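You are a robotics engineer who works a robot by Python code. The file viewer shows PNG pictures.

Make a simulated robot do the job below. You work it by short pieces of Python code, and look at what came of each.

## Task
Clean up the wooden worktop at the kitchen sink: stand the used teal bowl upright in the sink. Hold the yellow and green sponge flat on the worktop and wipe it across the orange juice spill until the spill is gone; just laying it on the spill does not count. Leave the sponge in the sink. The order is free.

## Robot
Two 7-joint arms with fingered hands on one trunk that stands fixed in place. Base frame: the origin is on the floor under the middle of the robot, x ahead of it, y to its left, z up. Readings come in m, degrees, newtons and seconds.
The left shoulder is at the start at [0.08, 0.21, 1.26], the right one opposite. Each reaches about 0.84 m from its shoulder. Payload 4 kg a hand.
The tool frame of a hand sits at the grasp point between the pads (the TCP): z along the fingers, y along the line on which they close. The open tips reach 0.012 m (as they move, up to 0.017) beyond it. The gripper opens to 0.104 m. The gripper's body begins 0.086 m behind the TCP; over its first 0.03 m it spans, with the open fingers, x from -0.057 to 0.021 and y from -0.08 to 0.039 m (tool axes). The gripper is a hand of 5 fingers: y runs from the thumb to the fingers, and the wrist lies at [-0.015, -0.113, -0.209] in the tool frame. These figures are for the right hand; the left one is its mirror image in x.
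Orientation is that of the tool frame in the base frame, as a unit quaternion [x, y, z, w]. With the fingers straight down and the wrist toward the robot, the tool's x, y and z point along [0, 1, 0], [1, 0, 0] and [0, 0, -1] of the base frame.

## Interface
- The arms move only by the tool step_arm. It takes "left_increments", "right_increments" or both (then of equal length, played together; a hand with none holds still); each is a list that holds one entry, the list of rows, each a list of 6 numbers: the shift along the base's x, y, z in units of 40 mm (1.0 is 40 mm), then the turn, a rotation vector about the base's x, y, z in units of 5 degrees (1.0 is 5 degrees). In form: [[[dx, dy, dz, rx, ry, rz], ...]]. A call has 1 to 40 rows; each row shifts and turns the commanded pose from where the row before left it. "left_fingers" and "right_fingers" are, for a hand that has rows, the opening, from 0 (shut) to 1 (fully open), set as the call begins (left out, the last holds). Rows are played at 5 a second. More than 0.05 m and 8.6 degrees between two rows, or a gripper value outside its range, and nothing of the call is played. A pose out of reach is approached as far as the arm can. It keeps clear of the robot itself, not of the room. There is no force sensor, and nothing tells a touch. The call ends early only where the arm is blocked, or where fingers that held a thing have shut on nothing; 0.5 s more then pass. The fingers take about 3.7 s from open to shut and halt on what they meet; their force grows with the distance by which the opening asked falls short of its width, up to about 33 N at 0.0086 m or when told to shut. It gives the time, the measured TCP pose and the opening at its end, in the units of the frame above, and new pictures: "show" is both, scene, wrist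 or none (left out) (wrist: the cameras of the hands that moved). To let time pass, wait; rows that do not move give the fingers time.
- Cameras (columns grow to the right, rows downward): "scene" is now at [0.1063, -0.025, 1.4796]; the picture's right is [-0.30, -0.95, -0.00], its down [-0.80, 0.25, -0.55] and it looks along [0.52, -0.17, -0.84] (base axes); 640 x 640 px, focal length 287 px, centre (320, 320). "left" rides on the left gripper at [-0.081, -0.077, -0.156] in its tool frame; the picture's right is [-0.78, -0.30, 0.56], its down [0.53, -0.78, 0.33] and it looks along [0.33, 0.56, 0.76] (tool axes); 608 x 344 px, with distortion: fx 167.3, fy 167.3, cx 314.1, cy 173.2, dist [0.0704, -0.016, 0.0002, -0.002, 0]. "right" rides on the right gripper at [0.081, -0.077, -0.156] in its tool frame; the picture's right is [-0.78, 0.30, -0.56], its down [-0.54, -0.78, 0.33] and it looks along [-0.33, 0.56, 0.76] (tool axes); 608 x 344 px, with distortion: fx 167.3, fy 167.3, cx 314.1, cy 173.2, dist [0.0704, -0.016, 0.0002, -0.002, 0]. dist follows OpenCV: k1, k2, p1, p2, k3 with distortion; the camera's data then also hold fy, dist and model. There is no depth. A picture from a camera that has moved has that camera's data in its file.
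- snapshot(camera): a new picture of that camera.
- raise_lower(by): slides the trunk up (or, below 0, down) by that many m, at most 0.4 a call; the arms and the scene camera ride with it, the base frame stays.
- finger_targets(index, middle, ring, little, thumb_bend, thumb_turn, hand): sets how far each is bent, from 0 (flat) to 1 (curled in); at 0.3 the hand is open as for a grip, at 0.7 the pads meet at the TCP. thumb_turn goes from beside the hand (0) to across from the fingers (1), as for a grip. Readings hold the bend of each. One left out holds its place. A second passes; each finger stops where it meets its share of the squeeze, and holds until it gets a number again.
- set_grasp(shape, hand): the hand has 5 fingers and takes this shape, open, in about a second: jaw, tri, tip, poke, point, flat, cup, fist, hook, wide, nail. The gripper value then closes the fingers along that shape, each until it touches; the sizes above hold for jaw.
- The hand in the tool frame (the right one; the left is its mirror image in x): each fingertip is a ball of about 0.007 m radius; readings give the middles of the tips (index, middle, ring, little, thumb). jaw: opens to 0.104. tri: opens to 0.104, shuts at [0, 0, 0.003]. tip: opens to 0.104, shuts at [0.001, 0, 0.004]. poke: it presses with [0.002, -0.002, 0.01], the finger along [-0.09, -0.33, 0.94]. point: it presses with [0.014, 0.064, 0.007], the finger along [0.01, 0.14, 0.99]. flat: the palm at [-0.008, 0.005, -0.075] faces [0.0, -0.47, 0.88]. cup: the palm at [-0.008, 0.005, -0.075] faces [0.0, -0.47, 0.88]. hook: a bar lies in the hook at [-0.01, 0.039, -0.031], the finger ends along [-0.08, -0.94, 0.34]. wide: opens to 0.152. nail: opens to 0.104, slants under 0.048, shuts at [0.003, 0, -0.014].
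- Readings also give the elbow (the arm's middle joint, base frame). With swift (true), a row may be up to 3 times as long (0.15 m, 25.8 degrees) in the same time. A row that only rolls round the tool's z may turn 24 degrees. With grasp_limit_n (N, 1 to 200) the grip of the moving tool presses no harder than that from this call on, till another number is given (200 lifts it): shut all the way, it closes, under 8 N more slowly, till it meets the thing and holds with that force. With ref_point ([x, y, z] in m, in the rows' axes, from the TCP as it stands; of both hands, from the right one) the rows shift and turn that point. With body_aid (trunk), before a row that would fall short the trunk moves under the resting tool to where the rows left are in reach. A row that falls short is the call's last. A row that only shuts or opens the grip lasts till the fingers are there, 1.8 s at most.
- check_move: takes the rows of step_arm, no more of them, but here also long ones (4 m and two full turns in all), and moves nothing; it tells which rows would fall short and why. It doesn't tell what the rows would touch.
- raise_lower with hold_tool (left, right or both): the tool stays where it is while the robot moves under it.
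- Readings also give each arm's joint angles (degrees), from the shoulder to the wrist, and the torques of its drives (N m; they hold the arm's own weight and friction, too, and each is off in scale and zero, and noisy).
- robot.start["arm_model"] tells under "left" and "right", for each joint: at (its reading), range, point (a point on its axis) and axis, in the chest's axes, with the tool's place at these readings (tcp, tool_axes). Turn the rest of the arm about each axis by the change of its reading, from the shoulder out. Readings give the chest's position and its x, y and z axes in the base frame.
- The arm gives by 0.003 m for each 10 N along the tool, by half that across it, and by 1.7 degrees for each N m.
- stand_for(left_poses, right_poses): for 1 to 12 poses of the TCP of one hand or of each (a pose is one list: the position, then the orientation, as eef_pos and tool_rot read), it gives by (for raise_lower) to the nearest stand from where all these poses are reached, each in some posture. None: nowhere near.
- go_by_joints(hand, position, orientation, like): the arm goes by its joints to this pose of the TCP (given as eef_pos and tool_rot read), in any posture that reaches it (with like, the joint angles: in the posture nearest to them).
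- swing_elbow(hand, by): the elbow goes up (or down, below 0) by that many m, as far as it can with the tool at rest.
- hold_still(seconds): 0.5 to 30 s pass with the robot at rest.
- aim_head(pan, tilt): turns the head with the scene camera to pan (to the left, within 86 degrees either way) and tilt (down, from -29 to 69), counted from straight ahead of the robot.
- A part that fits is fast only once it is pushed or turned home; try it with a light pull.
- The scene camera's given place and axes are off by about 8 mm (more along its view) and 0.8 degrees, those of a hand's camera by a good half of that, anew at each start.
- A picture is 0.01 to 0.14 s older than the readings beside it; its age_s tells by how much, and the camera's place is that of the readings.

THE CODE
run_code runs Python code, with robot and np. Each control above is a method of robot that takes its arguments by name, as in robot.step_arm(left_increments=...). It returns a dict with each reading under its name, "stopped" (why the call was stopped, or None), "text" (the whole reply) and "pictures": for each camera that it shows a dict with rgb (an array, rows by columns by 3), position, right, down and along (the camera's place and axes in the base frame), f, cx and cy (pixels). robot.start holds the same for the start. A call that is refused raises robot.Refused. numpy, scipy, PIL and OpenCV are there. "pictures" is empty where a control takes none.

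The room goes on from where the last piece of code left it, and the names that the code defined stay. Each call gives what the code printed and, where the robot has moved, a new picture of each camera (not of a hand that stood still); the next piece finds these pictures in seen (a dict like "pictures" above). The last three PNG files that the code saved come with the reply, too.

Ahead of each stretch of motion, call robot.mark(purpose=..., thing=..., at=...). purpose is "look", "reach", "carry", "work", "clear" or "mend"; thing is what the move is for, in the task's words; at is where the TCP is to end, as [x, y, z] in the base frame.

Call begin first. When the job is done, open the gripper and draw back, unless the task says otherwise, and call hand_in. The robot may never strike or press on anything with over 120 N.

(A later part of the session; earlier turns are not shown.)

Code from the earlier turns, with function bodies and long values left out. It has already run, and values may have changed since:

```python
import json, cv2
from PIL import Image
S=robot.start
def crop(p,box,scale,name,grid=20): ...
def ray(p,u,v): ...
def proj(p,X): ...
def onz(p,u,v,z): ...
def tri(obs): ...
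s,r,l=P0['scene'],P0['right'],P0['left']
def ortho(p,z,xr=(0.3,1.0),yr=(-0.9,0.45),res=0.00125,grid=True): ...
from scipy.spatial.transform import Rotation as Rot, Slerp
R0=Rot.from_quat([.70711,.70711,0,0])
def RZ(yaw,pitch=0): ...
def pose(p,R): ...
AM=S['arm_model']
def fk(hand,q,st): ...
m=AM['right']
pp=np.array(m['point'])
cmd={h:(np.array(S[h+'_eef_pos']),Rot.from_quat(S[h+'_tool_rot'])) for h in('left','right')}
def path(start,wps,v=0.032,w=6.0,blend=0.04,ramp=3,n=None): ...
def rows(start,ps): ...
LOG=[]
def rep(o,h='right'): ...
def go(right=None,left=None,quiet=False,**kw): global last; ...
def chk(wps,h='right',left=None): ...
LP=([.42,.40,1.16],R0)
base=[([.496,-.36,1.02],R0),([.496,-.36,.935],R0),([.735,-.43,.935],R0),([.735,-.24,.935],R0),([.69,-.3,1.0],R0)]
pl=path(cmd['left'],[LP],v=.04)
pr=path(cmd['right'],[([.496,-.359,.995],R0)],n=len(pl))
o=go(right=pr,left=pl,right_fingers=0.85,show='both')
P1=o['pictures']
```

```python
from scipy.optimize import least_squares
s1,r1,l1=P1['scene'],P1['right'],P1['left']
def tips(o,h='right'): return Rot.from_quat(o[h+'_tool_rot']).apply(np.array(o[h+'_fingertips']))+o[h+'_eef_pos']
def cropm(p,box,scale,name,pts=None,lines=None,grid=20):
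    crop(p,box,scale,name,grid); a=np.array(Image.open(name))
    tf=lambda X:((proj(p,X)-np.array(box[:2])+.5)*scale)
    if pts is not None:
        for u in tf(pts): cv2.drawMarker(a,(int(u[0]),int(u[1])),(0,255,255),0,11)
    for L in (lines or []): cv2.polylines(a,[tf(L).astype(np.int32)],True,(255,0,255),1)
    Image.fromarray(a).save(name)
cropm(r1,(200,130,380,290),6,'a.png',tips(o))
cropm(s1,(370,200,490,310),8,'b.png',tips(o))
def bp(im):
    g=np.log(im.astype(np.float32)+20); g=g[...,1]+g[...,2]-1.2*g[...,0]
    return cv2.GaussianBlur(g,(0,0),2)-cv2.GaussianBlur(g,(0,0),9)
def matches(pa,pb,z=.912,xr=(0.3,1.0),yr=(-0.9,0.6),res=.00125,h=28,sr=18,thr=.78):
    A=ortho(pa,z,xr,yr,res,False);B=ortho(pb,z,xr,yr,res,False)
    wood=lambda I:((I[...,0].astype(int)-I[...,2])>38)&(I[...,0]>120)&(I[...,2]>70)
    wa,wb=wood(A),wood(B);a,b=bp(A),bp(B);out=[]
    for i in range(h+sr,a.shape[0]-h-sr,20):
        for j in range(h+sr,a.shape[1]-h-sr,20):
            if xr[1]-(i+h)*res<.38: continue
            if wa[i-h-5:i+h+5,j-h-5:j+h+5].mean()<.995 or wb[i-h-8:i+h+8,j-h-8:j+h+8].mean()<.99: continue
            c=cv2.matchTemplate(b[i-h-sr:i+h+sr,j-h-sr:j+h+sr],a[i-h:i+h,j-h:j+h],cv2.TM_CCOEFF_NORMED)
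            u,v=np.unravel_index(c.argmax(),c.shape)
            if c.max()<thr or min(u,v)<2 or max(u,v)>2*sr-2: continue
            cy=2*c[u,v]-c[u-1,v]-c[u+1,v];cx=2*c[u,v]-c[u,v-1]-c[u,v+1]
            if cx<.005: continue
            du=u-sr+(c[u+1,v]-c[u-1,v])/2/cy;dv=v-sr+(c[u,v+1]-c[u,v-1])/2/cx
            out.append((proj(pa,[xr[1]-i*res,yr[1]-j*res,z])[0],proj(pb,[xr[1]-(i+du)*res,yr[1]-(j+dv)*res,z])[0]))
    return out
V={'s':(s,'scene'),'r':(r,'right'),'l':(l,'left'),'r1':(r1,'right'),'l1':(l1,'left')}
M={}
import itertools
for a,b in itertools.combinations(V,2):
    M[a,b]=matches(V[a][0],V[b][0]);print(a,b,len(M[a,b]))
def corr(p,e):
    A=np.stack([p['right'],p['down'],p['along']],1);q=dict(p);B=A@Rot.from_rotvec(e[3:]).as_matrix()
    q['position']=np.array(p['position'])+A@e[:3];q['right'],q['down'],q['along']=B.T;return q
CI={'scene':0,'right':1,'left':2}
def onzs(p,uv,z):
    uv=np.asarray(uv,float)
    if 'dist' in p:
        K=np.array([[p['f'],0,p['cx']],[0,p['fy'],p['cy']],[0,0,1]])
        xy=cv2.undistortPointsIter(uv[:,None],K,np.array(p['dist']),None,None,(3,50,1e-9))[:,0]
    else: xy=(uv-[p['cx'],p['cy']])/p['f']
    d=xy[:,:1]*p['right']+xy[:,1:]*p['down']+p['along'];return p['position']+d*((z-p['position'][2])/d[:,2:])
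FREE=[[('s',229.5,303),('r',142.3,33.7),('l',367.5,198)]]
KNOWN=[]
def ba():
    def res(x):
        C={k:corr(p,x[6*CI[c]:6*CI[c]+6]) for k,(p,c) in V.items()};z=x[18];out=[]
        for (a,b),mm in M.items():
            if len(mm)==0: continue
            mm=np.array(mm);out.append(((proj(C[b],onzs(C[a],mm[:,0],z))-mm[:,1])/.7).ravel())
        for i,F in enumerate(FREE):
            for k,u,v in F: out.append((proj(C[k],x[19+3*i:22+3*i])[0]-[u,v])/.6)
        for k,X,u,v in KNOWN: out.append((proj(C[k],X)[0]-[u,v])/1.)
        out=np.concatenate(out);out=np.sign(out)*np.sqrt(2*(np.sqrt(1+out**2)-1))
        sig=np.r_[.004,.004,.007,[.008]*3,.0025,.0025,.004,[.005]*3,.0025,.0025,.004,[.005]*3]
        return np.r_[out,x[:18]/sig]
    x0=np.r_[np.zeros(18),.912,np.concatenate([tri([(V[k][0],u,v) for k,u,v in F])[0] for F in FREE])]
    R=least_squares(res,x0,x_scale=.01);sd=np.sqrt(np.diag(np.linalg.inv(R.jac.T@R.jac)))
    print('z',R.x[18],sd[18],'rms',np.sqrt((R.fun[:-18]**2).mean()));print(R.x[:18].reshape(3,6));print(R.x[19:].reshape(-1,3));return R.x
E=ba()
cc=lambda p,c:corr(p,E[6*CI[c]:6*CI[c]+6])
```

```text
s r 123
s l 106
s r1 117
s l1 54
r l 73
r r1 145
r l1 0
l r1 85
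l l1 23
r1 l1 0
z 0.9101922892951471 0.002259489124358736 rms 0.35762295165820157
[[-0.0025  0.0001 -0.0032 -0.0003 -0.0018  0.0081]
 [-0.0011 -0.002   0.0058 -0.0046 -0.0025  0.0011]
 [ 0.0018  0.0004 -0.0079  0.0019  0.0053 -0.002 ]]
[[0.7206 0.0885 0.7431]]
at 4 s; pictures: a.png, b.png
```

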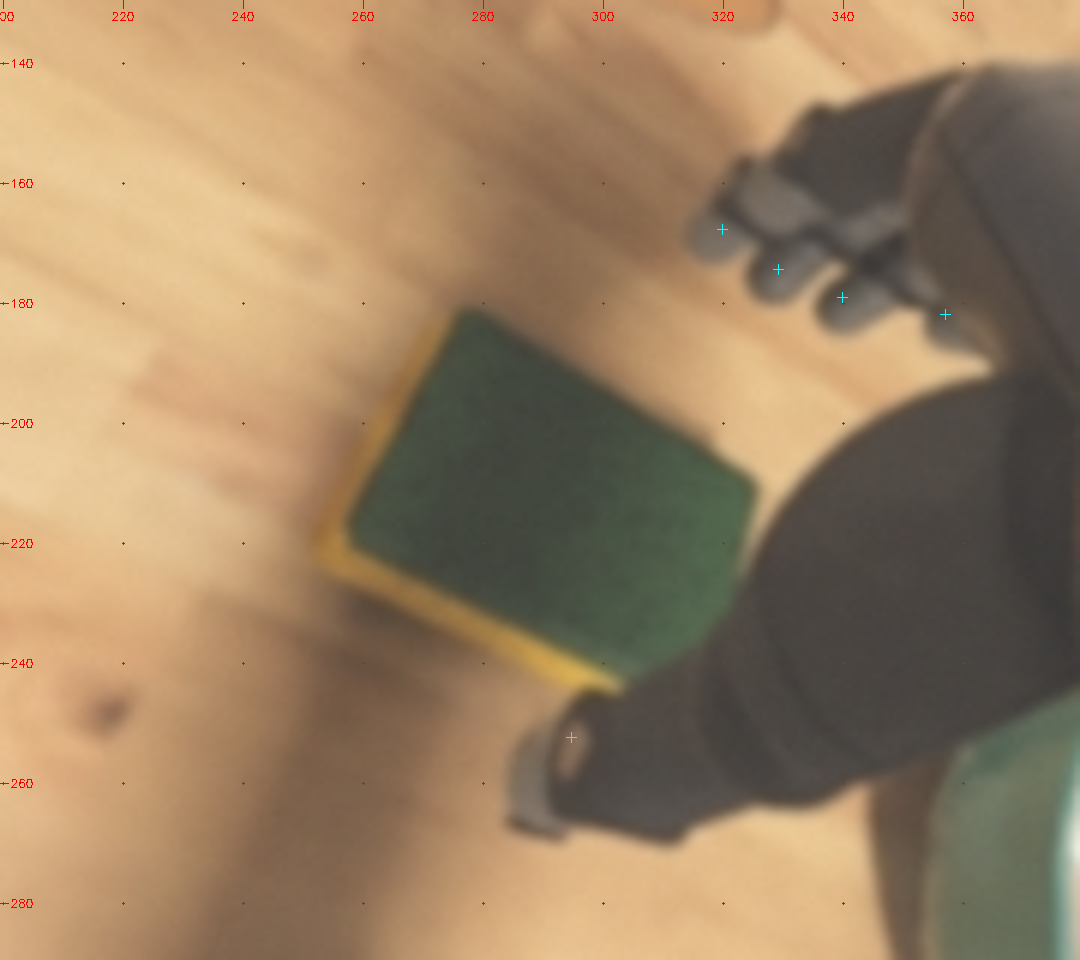

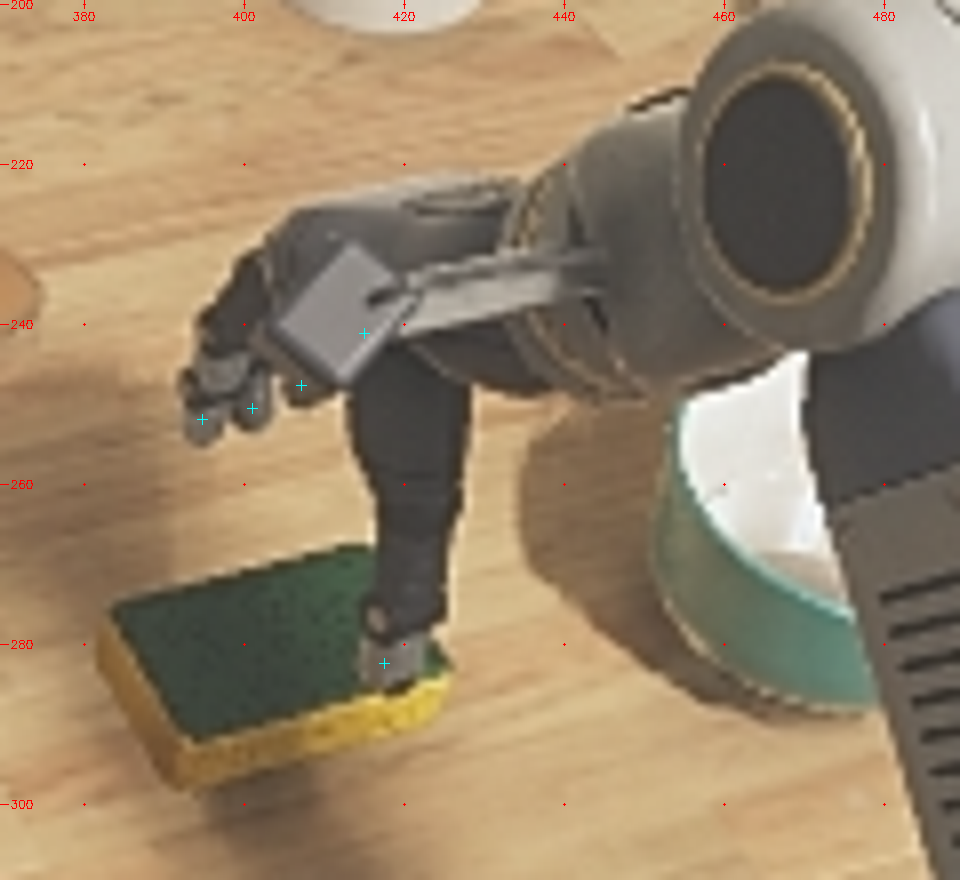

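```python
cs,cr,cr1,cs1=cc(s,'scene'),cc(r,'right'),cc(r1,'right'),cc(s1,'scene')
print('BL',tri([(cs,382,275),(cr,267,137.5),(cr1,276.5,179)]))
print('BR',tri([(cs,415,266.5),(cr,299.5,160),(cr1,327,210)]))
print('FR',tri([(cs,426.5,283.5),(cr,291.5,179)]))
print('FL',tri([(cs,392.5,292.5),(cr,255,155),(cr1,256,219)]))
print('FL low',tri([(cs,391.5,299),(cr,251,160.5),(cr1,250.5,223.5)]))
print('knot',tri([(cs,391,312.8),(cr,232.3,170.3),(cr1,217.5,247.8)]))
print('thumb end',tri([(cs1,418,285.7),(cr1,288.5,268)])[0]-o['right_eef_pos'])
print('thumb pin',tri([(cs1,416.3,277),(cr1,294.7,254.5)])[0]-o['right_eef_pos'])
print('index',tri([(cs1,394.7,252.5),(cr1,318.7,168.5)])[0]-o['right_eef_pos'])
Image.fromarray(np.hstack([ortho(p,.939,(.42,.58),(-.44,-.29),.0004) for p in(cs,cr,cr1)])).save('a.png')
```

```text
BL (array([ 0.5283, -0.3203,  0.9352]), [0.0008, 0.0008, 0.0004])
BR (array([ 0.5237, -0.409 ,  0.9419]), [0.0004, 0.0011, 0.0007])
FR (array([ 0.4685, -0.4118,  0.9375]), [0.0007, 0.0007])
FL (array([ 0.4691, -0.3202,  0.938 ]), [0.0012, 0.0018, 0.0007])
FL low (array([ 0.466 , -0.3207,  0.9158]), [0.0011, 0.0013, 0.0006])
knot (array([ 0.4297, -0.3027,  0.9118]), [0.0002, 0.0003, 0.0003])
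thumb end [-0.0623  0.0053 -0.0029]
thumb pin [-0.0543  0.0136  0.0195]
index [ 0.049   0.009  -0.0042]
at 4 s; pictures: a.png
```

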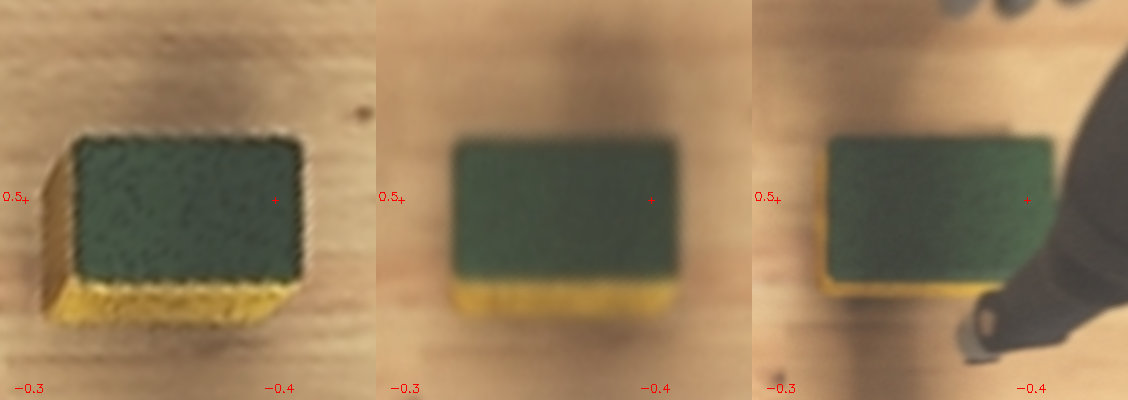

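```python
o=go(right=path(cmd['right'],[([.4975,-.361,.930],R0)],v=.02,ramp=2))
o=go(right=[cmd['right']],right_fingers=0.0,grasp_limit_n=20,show='both')
P2=o['pictures'];O2=o
cropm(cc(P2['right'],'right'),(220,130,400,290),6,'a.png',tips(o))
cropm(cc(P2['scene'],'scene'),(360,220,470,320),8,'b.png',tips(o))
```

```text
t 5.4 stopped None
  eef_pos [0.4968, -0.3608, 0.9301]
  tool_rot [0.706, 0.708, 0.001, -0.001]
  finger_gap 0.089
  bend [0.36, 0.36, 0.36, 0.36, 0.35, 0.98]
  fingertips [[0.0058, 0.0512, 0.0038], [-0.0108, 0.0513, 0.0039], [-0.0267, 0.0523, 0.0], [-0.0428, 0.052, -0.0162], [0.0005, -0.0524, 0.0027]]
  joint angles [71.8, 33.4, -58.4, 98.1, 33.8, -77.0, -4.4]
  joint torques [1.2, 7.08, 2.17, 4.15, 0.11, 0.89, 0.05]
  elbow [0.1138, -0.3643, 1.0034]
  cmd [ 0.4975 -0.361   0.93  ] chest [0.002, 0.0007, 1.2603]
t 9.9 stopped None
  eef_pos [0.4934, -0.3599, 0.9321]
  tool_rot [0.707, 0.707, -0.001, -0.002]
  finger_gap 0.0027
  bend [0.71, 0.72, 0.71, 0.72, 0.55, 0.98]
  fingertips [[0.0053, -0.0013, 0.0034], [-0.0123, 0.0004, 0.0039], [-0.0285, 0.0012, 0.0018], [-0.043, 0.0016, -0.0128], [0.0035, -0.0295, 0.0024]]
  joint angles [71.7, 33.6, -58.3, 98.1, 33.9, -77.2, -4.3]
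  joint torques [0.63, 7.31, 1.99, 3.31, 0.13, 0.78, 0.05]
  elbow [0.1141, -0.3668, 1.0055]
  cmd [ 0.4975 -0.361   0.93  ] chest [0.0026, -0.0004, 1.2602]
at 10 s; pictures: scene, right, a.png, b.png
```

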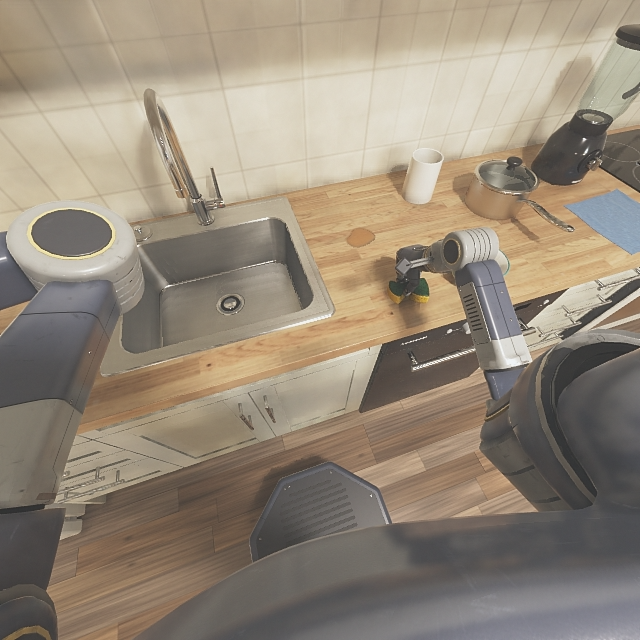

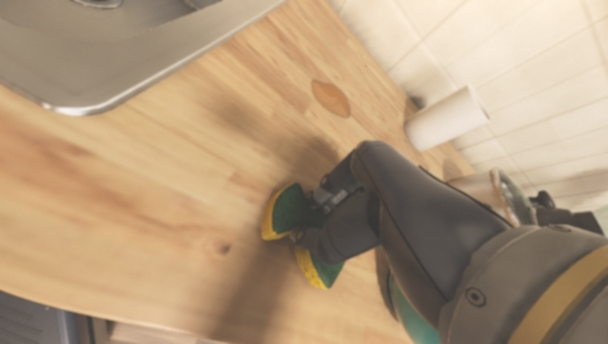

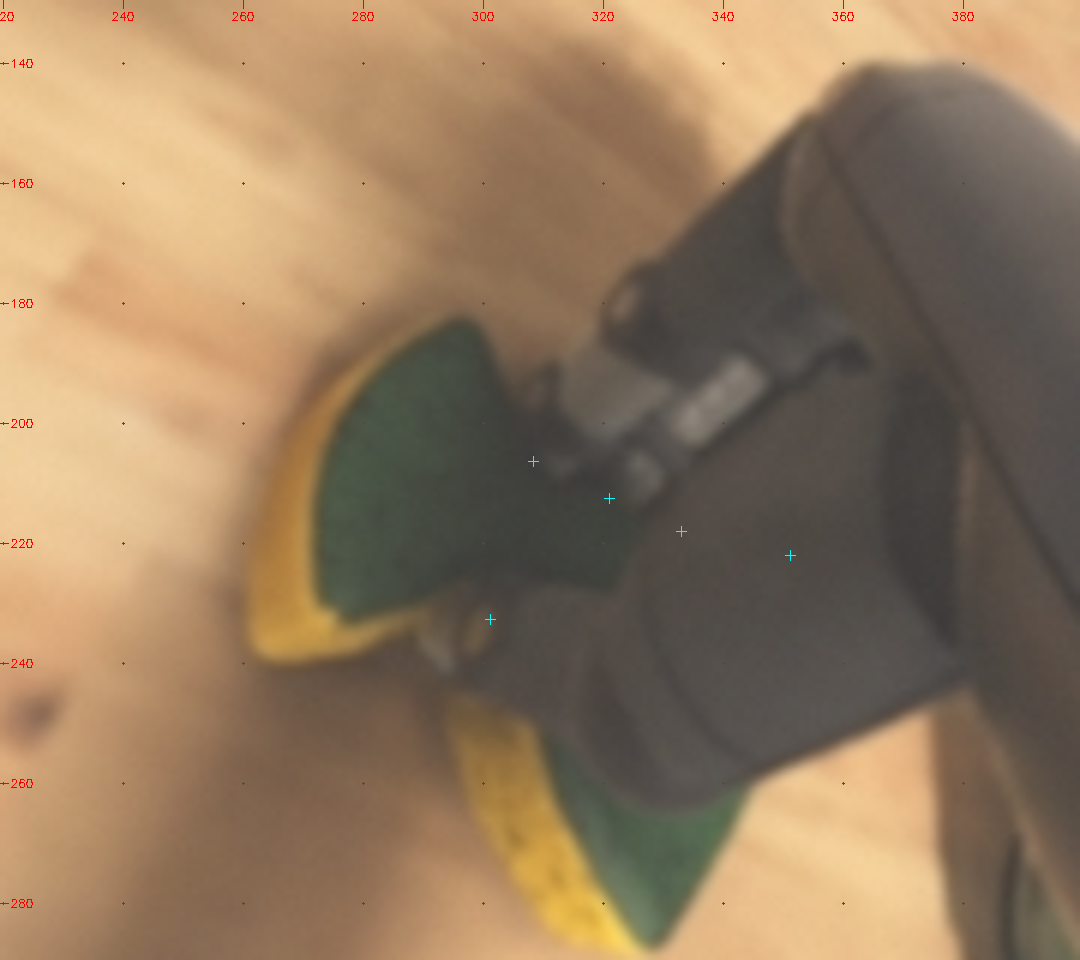

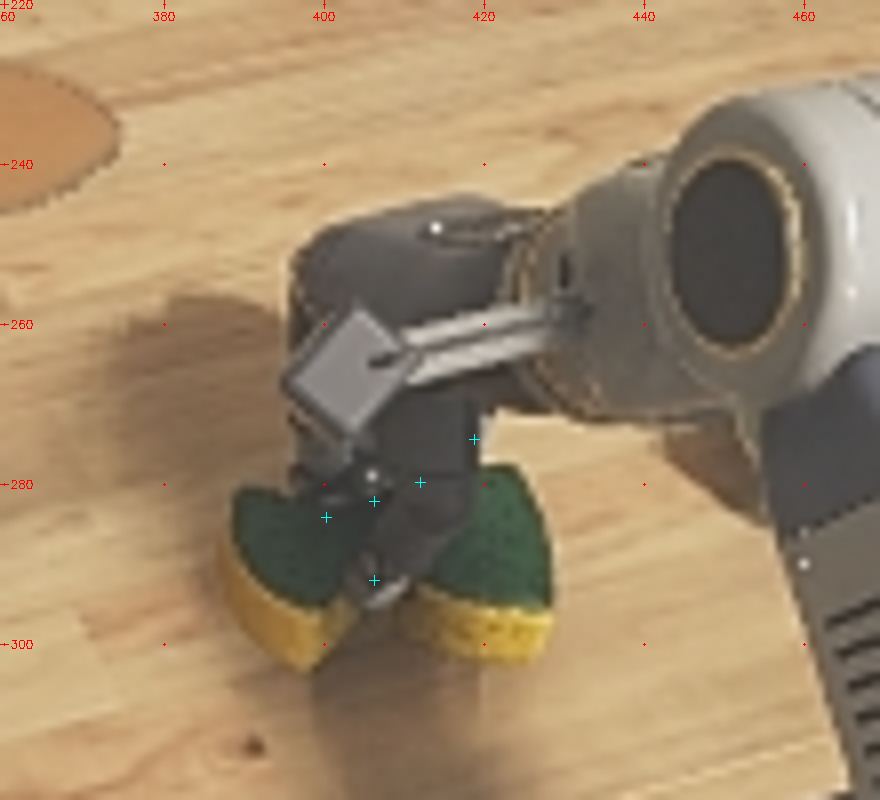

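```python
o=go(right=[cmd['right']],right_fingers=0.31,show='both')
P3=o['pictures'];O3=o
cropm(cc(P3['right'],'right'),(220,130,400,300),6,'a.png',tips(o))
cropm(cc(P3['scene'],'scene'),(360,220,470,320),8,'b.png',tips(o))
```

```text
t 11.2 stopped None
  eef_pos [0.496, -0.3605, 0.9309]
  tool_rot [0.707, 0.707, 0.0, -0.002]
  finger_gap 0.0382
  bend [0.54, 0.54, 0.55, 0.57, 0.59, 1.0]
  fingertips [[0.0055, 0.0296, 0.0027], [-0.0115, 0.0281, 0.0028], [-0.0276, 0.0278, 0.0003], [-0.0428, 0.0258, -0.0129], [0.001, -0.0188, 0.0021]]
  joint angles [71.8, 33.5, -58.3, 98.1, 33.8, -77.0, -4.4]
  joint torques [1.14, 6.84, 2.23, 4.25, 0.17, 0.9, 0.02]
  elbow [0.1126, -0.3637, 1.0007]
  cmd [ 0.4975 -0.361   0.93  ] chest [0.0031, -0.0006, 1.2601]
at 12 s; pictures: scene, right, a.png, b.png
```

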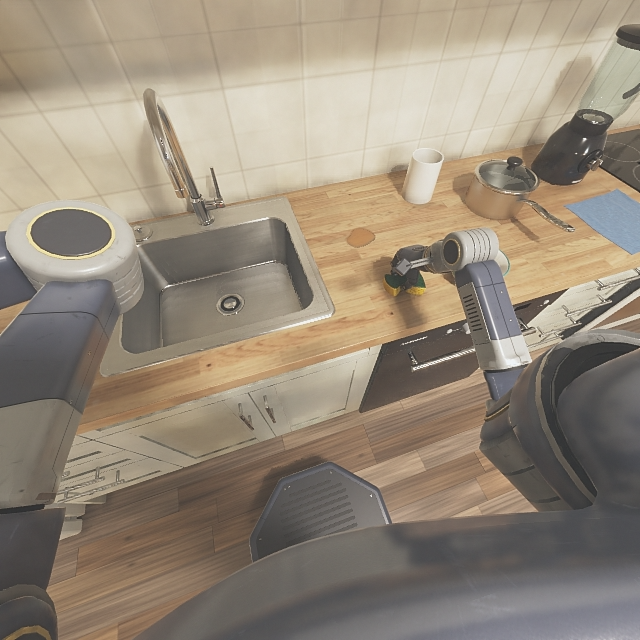

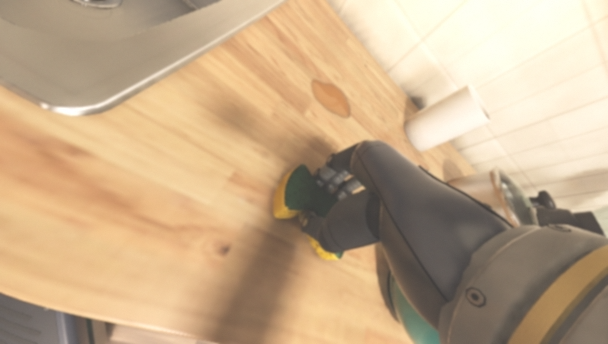

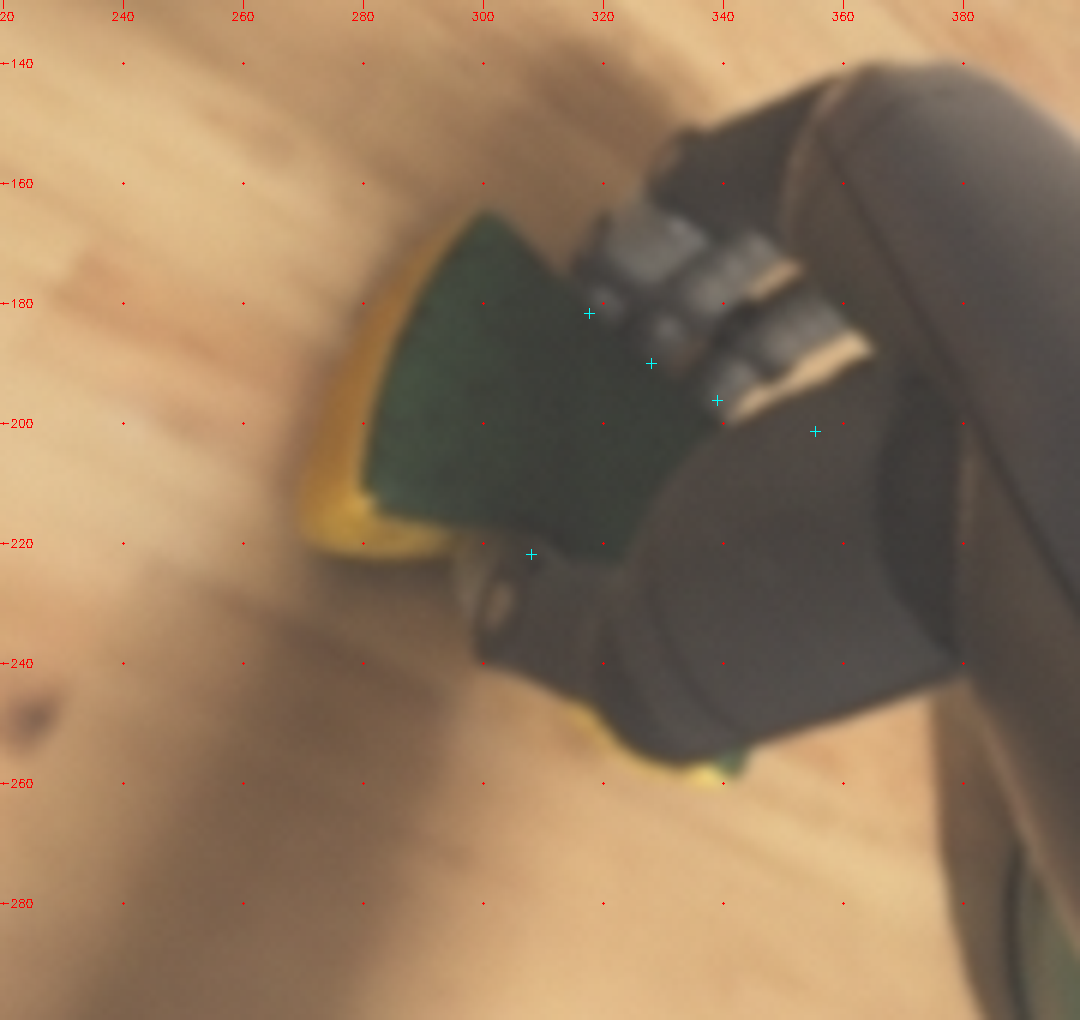

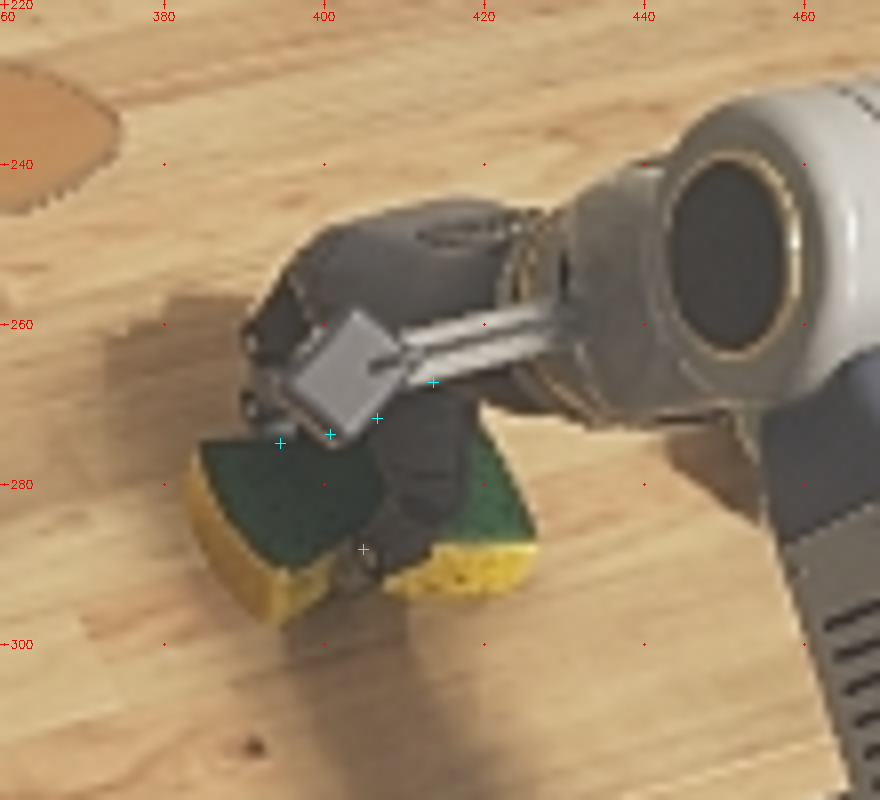

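```python
a,b=cc(P3['scene'],'scene'),cc(P3['right'],'right')
print('BL',tri([(a,384,274),(b,300.5,164)]))
print('FL',tri([(a,394,290.5),(b,280,214)]))
print('FL low',tri([(a,393,297.5),(b,269.5,219.5)]))
print('FR',tri([(a,426.7,287),(b,342,260)]))
I=ortho(cc(l,'left'),.910,(.62,.8),(-.44,-.22),.0005,False).astype(float)
mk=((I[...,1]/I[...,0]<.745)).astype(np.uint8);mk=cv2.morphologyEx(mk,cv2.MORPH_OPEN,np.ones((15,15)))
ii,jj=np.nonzero(mk);print('spill x',.8-ii.max()*.0005,.8-ii.min()*.0005,'y',-.22-jj.max()*.0005,-.22-jj.min()*.0005)
Image.fromarray(np.hstack([ortho(p,.910,(.59,.81),(-.44,-.22),.0005) for p in(cc(l,'left'),a,b)])).save('a.png')
chk([([.55,-.38,.96],R0),([.685,-.43,.96],R0),([.685,-.43,.927],R0),([.685,-.25,.927],R0),([.728,-.25,.927],R0),([.728,-.43,.927],R0)])
```

```text
BL (array([ 0.5226, -0.3214,  0.9444]), [0.0012, 0.0012])
FL (array([ 0.4659, -0.3216,  0.947 ]), [0.0013, 0.0013])
FL low (array([ 0.4646, -0.3234,  0.9209]), [0.0005, 0.0005])
FR (array([ 0.4577, -0.4061,  0.9372]), [0.0006, 0.0006])
code11:8: RuntimeWarning: invalid value encountered in divide
  mk=((I[...,1]/I[...,0]<.745)).astype(np.uint8);mk=cv2.morphologyEx(mk,cv2.MORPH_OPEN,np.ones((15,15)))
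spill x 0.677 0.7445 y -0.374 -0.296
every row is in reach
at 12 s; pictures: scene, a.png
```

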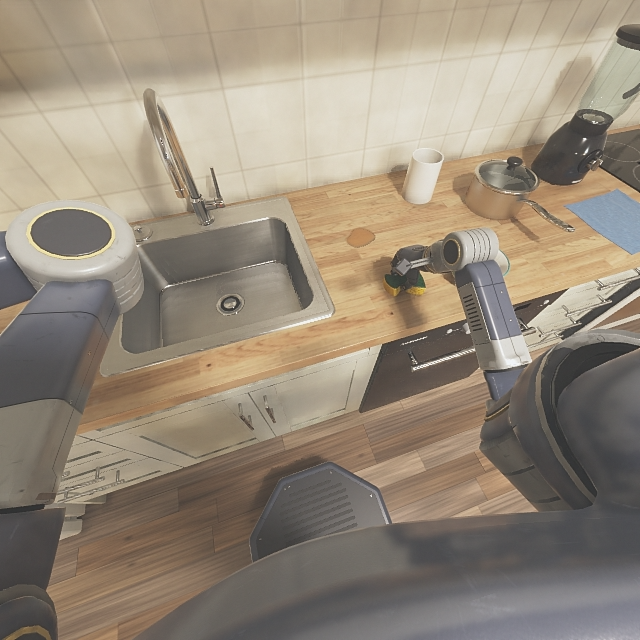

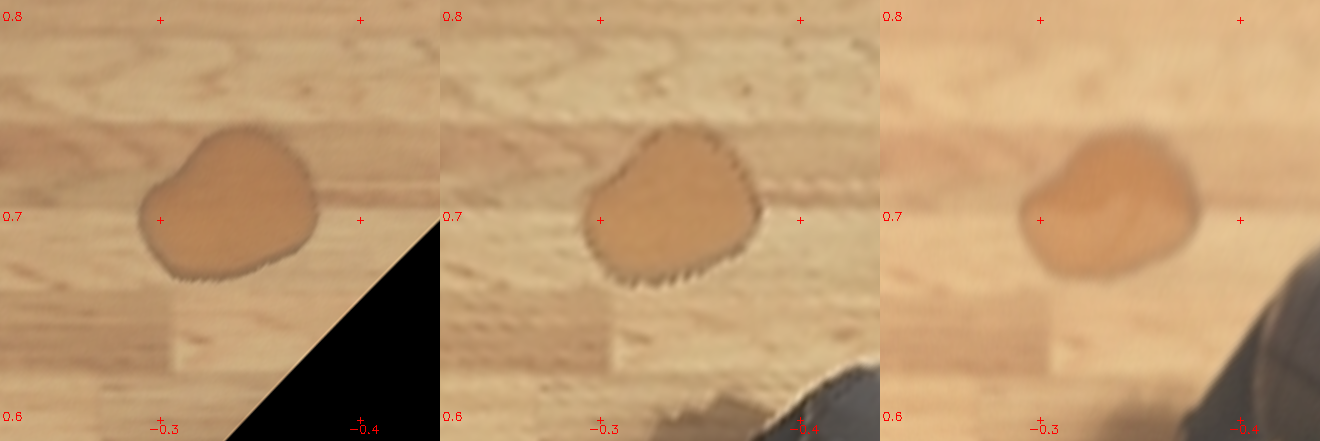

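```python
RW=RZ(-10)
robot.mark(purpose='carry',thing='yellow and green sponge',at=[.688,-.432,.9265])
o=go(right=path(cmd['right'],[([.505,-.364,.965],R0),([.684,-.431,.962],RW),([.688,-.432,.9265],RW)],v=.028,ramp=3),show='both')
P4=o['pictures'];O4=o
a,b=cc(P4['scene'],'scene'),cc(P4['right'],'right')
cropm(b,(220,110,400,280),6,'a.png',tips(o))
cropm(a,(335,185,445,285),8,'b.png',tips(o))
```

```text
t 14.5 stopped None
  eef_pos [0.6859, -0.4318, 0.9289]
  tool_rot [0.765, 0.645, 0.0, 0.0]
  finger_gap 0.0321
  bend [0.53, 0.55, 0.57, 0.6, 0.6, 1.0]
  fingertips [[0.0042, 0.0287, 0.0035], [-0.011, 0.0262, 0.0042], [-0.0275, 0.0233, 0.0006], [-0.0427, 0.023, -0.013], [0.0009, -0.025, 0.0034]]
  joint angles [39.2, 62.9, -47.7, 40.7, 41.6, -55.4, -0.8]
  joint torques [0.58, 12.77, 1.73, 2.99, 0.01, 0.73, 0.01]
  elbow [0.274, -0.3859, 1.1135]
  cmd [ 0.688  -0.432   0.9265] chest [0.0035, -0.0002, 1.2594]
at 14 s; pictures: scene, right, a.png, b.png
```

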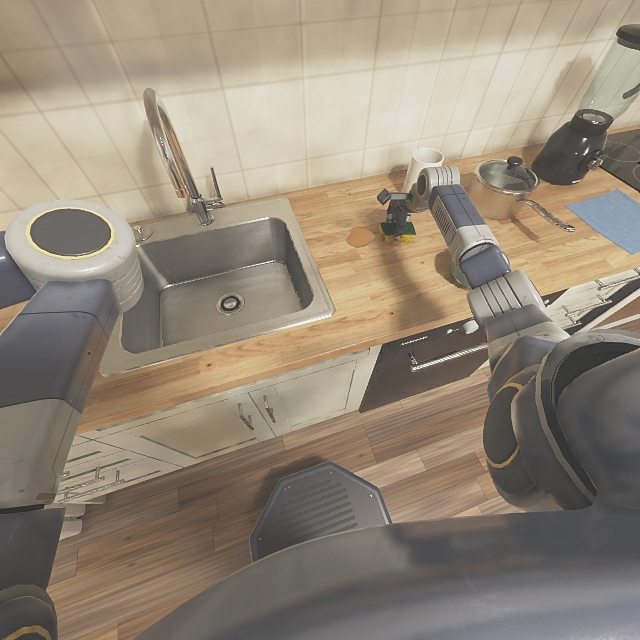

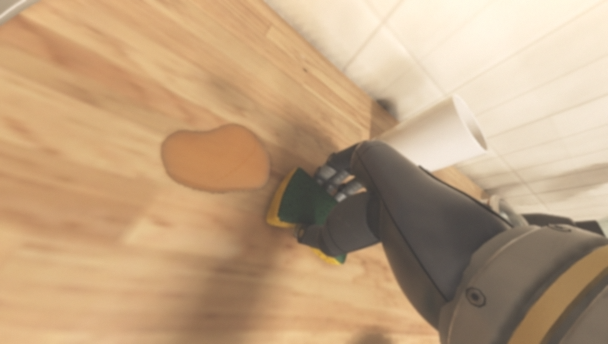

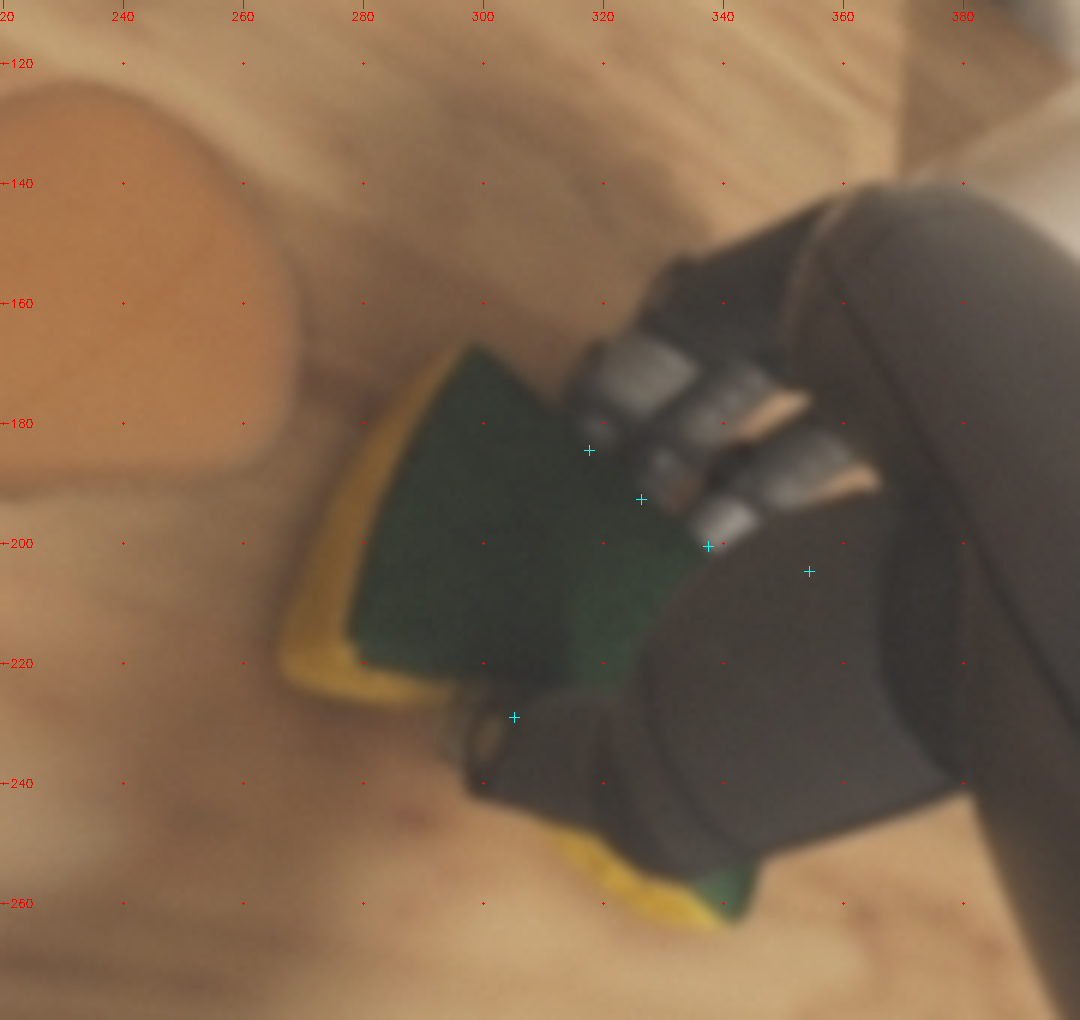

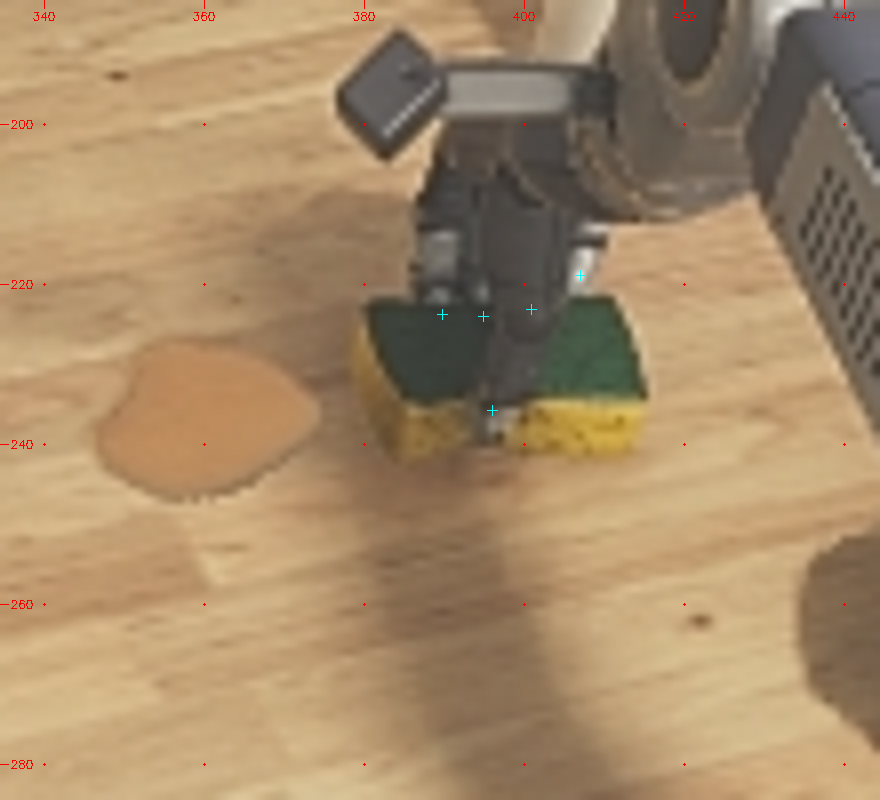

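```python
robot.mark(purpose='work',thing='orange juice spill',at=[.728,-.425,.9265])
zw=.9265
pw=path(cmd['right'],[([.690,-.255,zw],RW),([.730,-.255,zw],RW),([.728,-.425,zw],RW)],v=.018,ramp=2,blend=.02)
print(len(pw)); t=robot.check_move(right_increments=[rows(cmd['right'],pw)])['text']; print(t[:200])
if t.startswith('every'):
    o=go(right=pw,show='both')
    P5=o['pictures'];O5=o
    a,b=cc(P5['scene'],'scene'),cc(P5['right'],'right')
    cropm(b,(60,90,400,330),3,'a.png',grid=0)
    cropm(a,(315,185,435,285),8,'b.png',grid=0)
```

```text
24
every row is in reach
right fingertips at the last pose, as now bent (base frame): [[0.756, -0.425, 0.923], [0.75, -0.44, 0.923], [0.744, -0.456, 0.926], [0.742, -0.471, 0.94], [0.702, -0.42, 0.923]]
t 19.7 stopped None
  eef_pos [0.727, -0.4259, 0.9279]
  tool_rot [0.765, 0.644, -0.001, -0.001]
  finger_gap 0.0323
  bend [0.53, 0.55, 0.58, 0.6, 0.6, 1.0]
  fingertips [[0.0058, 0.029, 0.0052], [-0.011, 0.0262, 0.0042], [-0.0275, 0.0233, 0.0006], [-0.0427, 0.023, -0.013], [0.0015, -0.0268, 0.0039]]
  joint angles [29.0, 70.3, -43.4, 21.0, 44.4, -49.1, -6.5]
  joint torques [1.58, 15.08, 0.72, 2.89, -0.09, 0.77, -0.07]
  elbow [0.3177, -0.3563, 1.1485]
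  cmd [ 0.728  -0.425   0.9265] chest [0.004, -0.0, 1.2593]
at 20 s; pictures: scene, right, a.png, b.png
```

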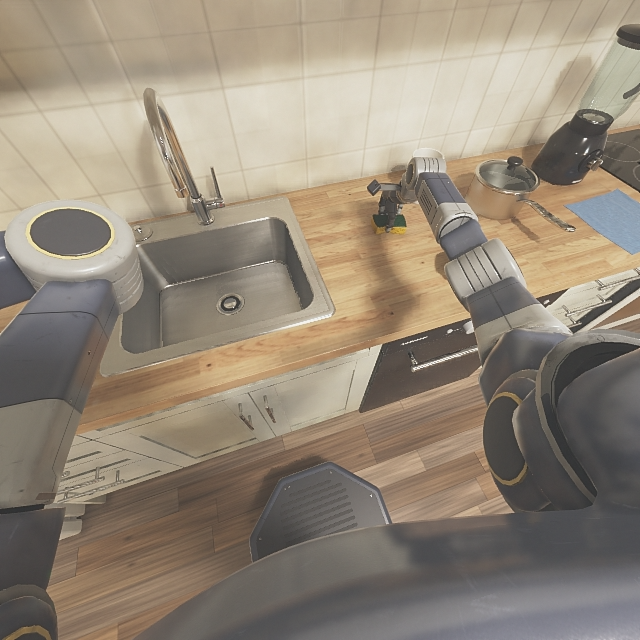

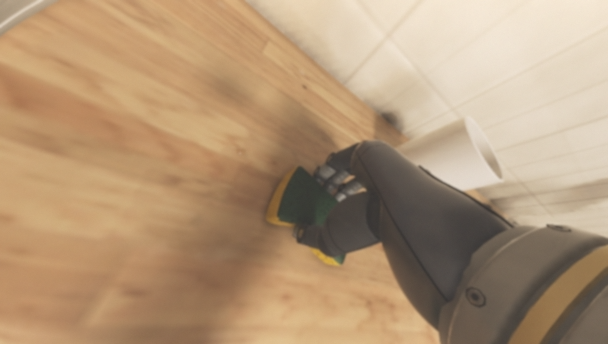

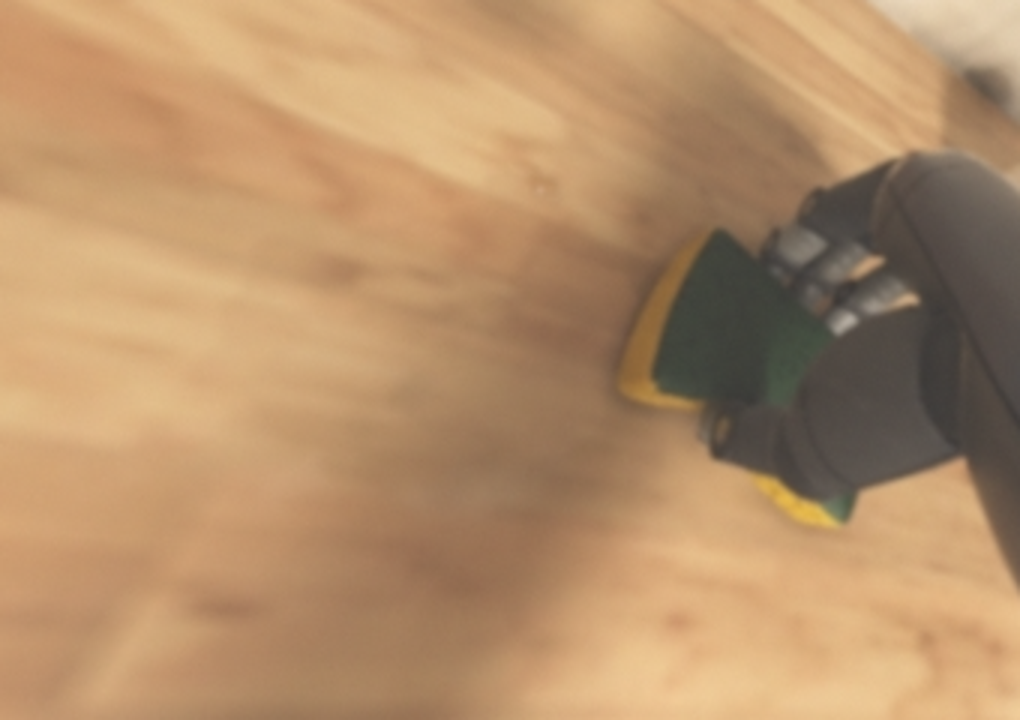

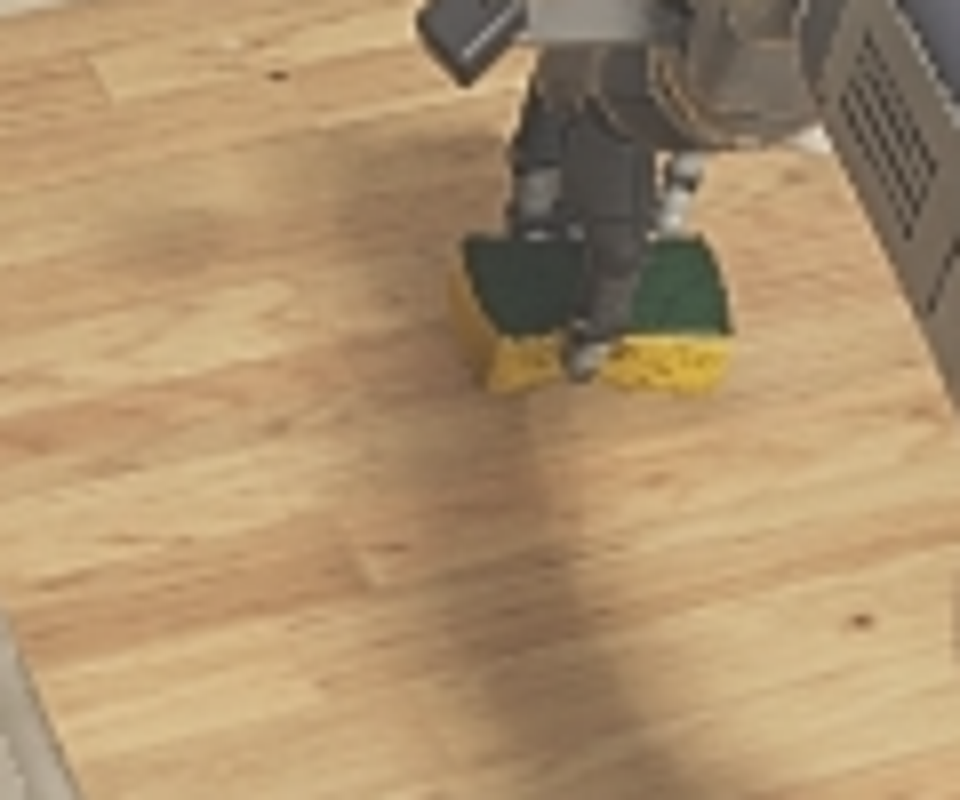

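```python
print(onz(b,240.5,151.5,.910))
ims=[robot.snapshot(camera='right')['pictures']['right'] for _ in range(3)]
b2=dict(b);b2['rgb']=np.mean([i['rgb'] for i in ims],0).astype(np.uint8)
def enh(I):
    I=I.astype(np.float32);L=cv2.GaussianBlur(I,(0,0),30);return np.clip(128+(I-L)*6,0,255).astype(np.uint8)
A=[ortho(p,.910,(.63,.79),(-.42,-.22),.00035) for p in(cc(P4['right'],'right'),b2)]
Image.fromarray(np.vstack([np.hstack(A),np.hstack([enh(i) for i in A])])).save('a.png')
```

```text
[ 0.7613 -0.3369  0.91  ]
at 20 s; pictures: a.png
```

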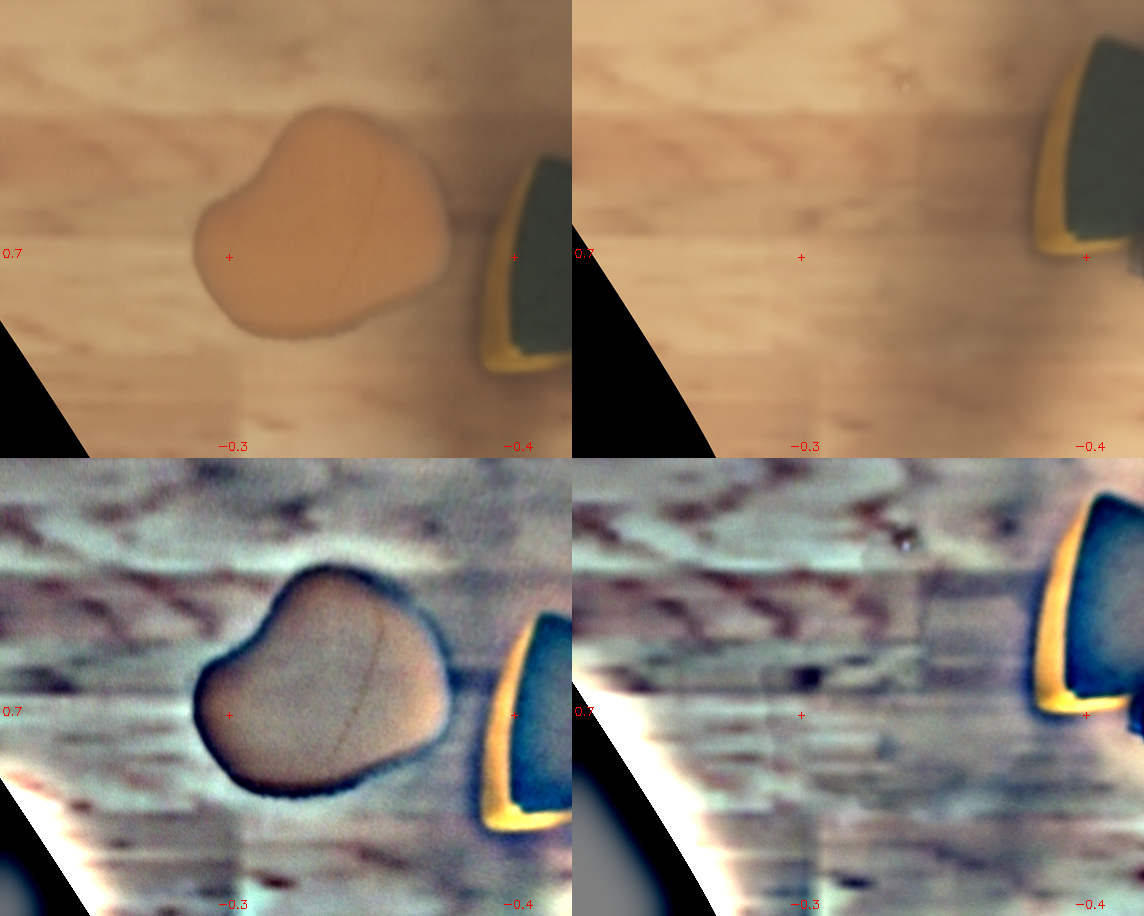

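```python
RS=RZ(45)
w1=[([.750,-.375,zw],RW),([.756,-.335,zw],RZ(-7)),([.756,-.262,zw],RZ(-3))]
w2=[([.748,-.250,.985],RZ(0)),([.635,.075,.985],RZ(40)),([.620,.110,.93],RS)]
chk(w1+w2+[([.620,.110,.763],RS)])
pw=path(cmd['right'],w1,v=.018,ramp=2,blend=.02)
pc=path(pw[-1],w2,v=.034,ramp=3,blend=.05)
t=robot.check_move(right_increments=[rows(cmd['right'],pw+pc)])['text']; print(len(pw),len(pc),t[:200])
if t.startswith('every'):
    robot.mark(purpose='work',thing='orange juice spill',at=[.756,-.262,zw])
    o=go(right=pw)
    if not o['stopped']:
        robot.mark(purpose='carry',thing='yellow and green sponge',at=[.620,.110,.765])
        o=go(right=pc,show='both')
        P6=o['pictures'];O6=o
        a,b=cc(P6['scene'],'scene'),cc(P6['right'],'right')
        cropm(a,(315,185,435,285),8,'a.png',grid=0)
        cropm(a,(425,220,535,310),10,'b.png',grid=10)
```

```text
every row is in reach
12 17 every row is in reach
right fingertips at the last pose, as now bent (base frame): [[0.635, 0.135, 0.925], [0.644, 0.121, 0.926], [0.654, 0.107, 0.929], [0.665, 0.096, 0.943], [0.598, 0.093, 0.926]]
t 22.3 stopped None
  eef_pos [0.7554, -0.2656, 0.928]
  tool_rot [0.726, 0.688, -0.003, 0.001]
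  finger_gap 0.0321
  bend [0.53, 0.55, 0.58, 0.6, 0.6, 1.0]
  fingertips [[0.0066, 0.029, 0.0039], [-0.011, 0.0262, 0.0042], [-0.0275, 0.0233, 0.0006], [-0.0427, 0.023, -0.013], [0.001, -0.0254, 0.0038]]
  joint angles [16.7, 68.7, -48.7, 27.0, 39.2, -50.6, 8.4]
  joint torques [-0.15, 14.12, 1.17, 3.16, 0.44, 0.59, 0.06]
  elbow [0.3403, -0.3019, 1.1369]
  cmd [ 0.756  -0.262   0.9265] chest [0.0044, -0.0012, 1.2597]
t 26.6 stopped None
  eef_pos [0.6184, 0.1098, 0.9307]
  tool_rot [0.381, 0.925, -0.002, -0.001]
  finger_gap 0.0321
  bend [0.53, 0.55, 0.58, 0.6, 0.6, 1.0]
  fingertips [[0.007, 0.0292, 0.0049], [-0.011, 0.0262, 0.0042], [-0.0275, 0.0233, 0.0006], [-0.0427, 0.023, -0.013], [0.001, -0.0254, 0.0038]]
  joint angles [-6.4, 61.8, -54.2, 47.8, 47.0, -56.8, -2.1]
  joint torques [1.28, 13.84, 2.7, 3.94, 0.09, 0.84, 0.06]
  elbow [0.3383, -0.1986, 1.1095]
  cmd [0.62 0.11 0.93] chest [0.0036, 0.0014, 1.2599]
at 27 s; pictures: scene, right, a.png, b.png
```

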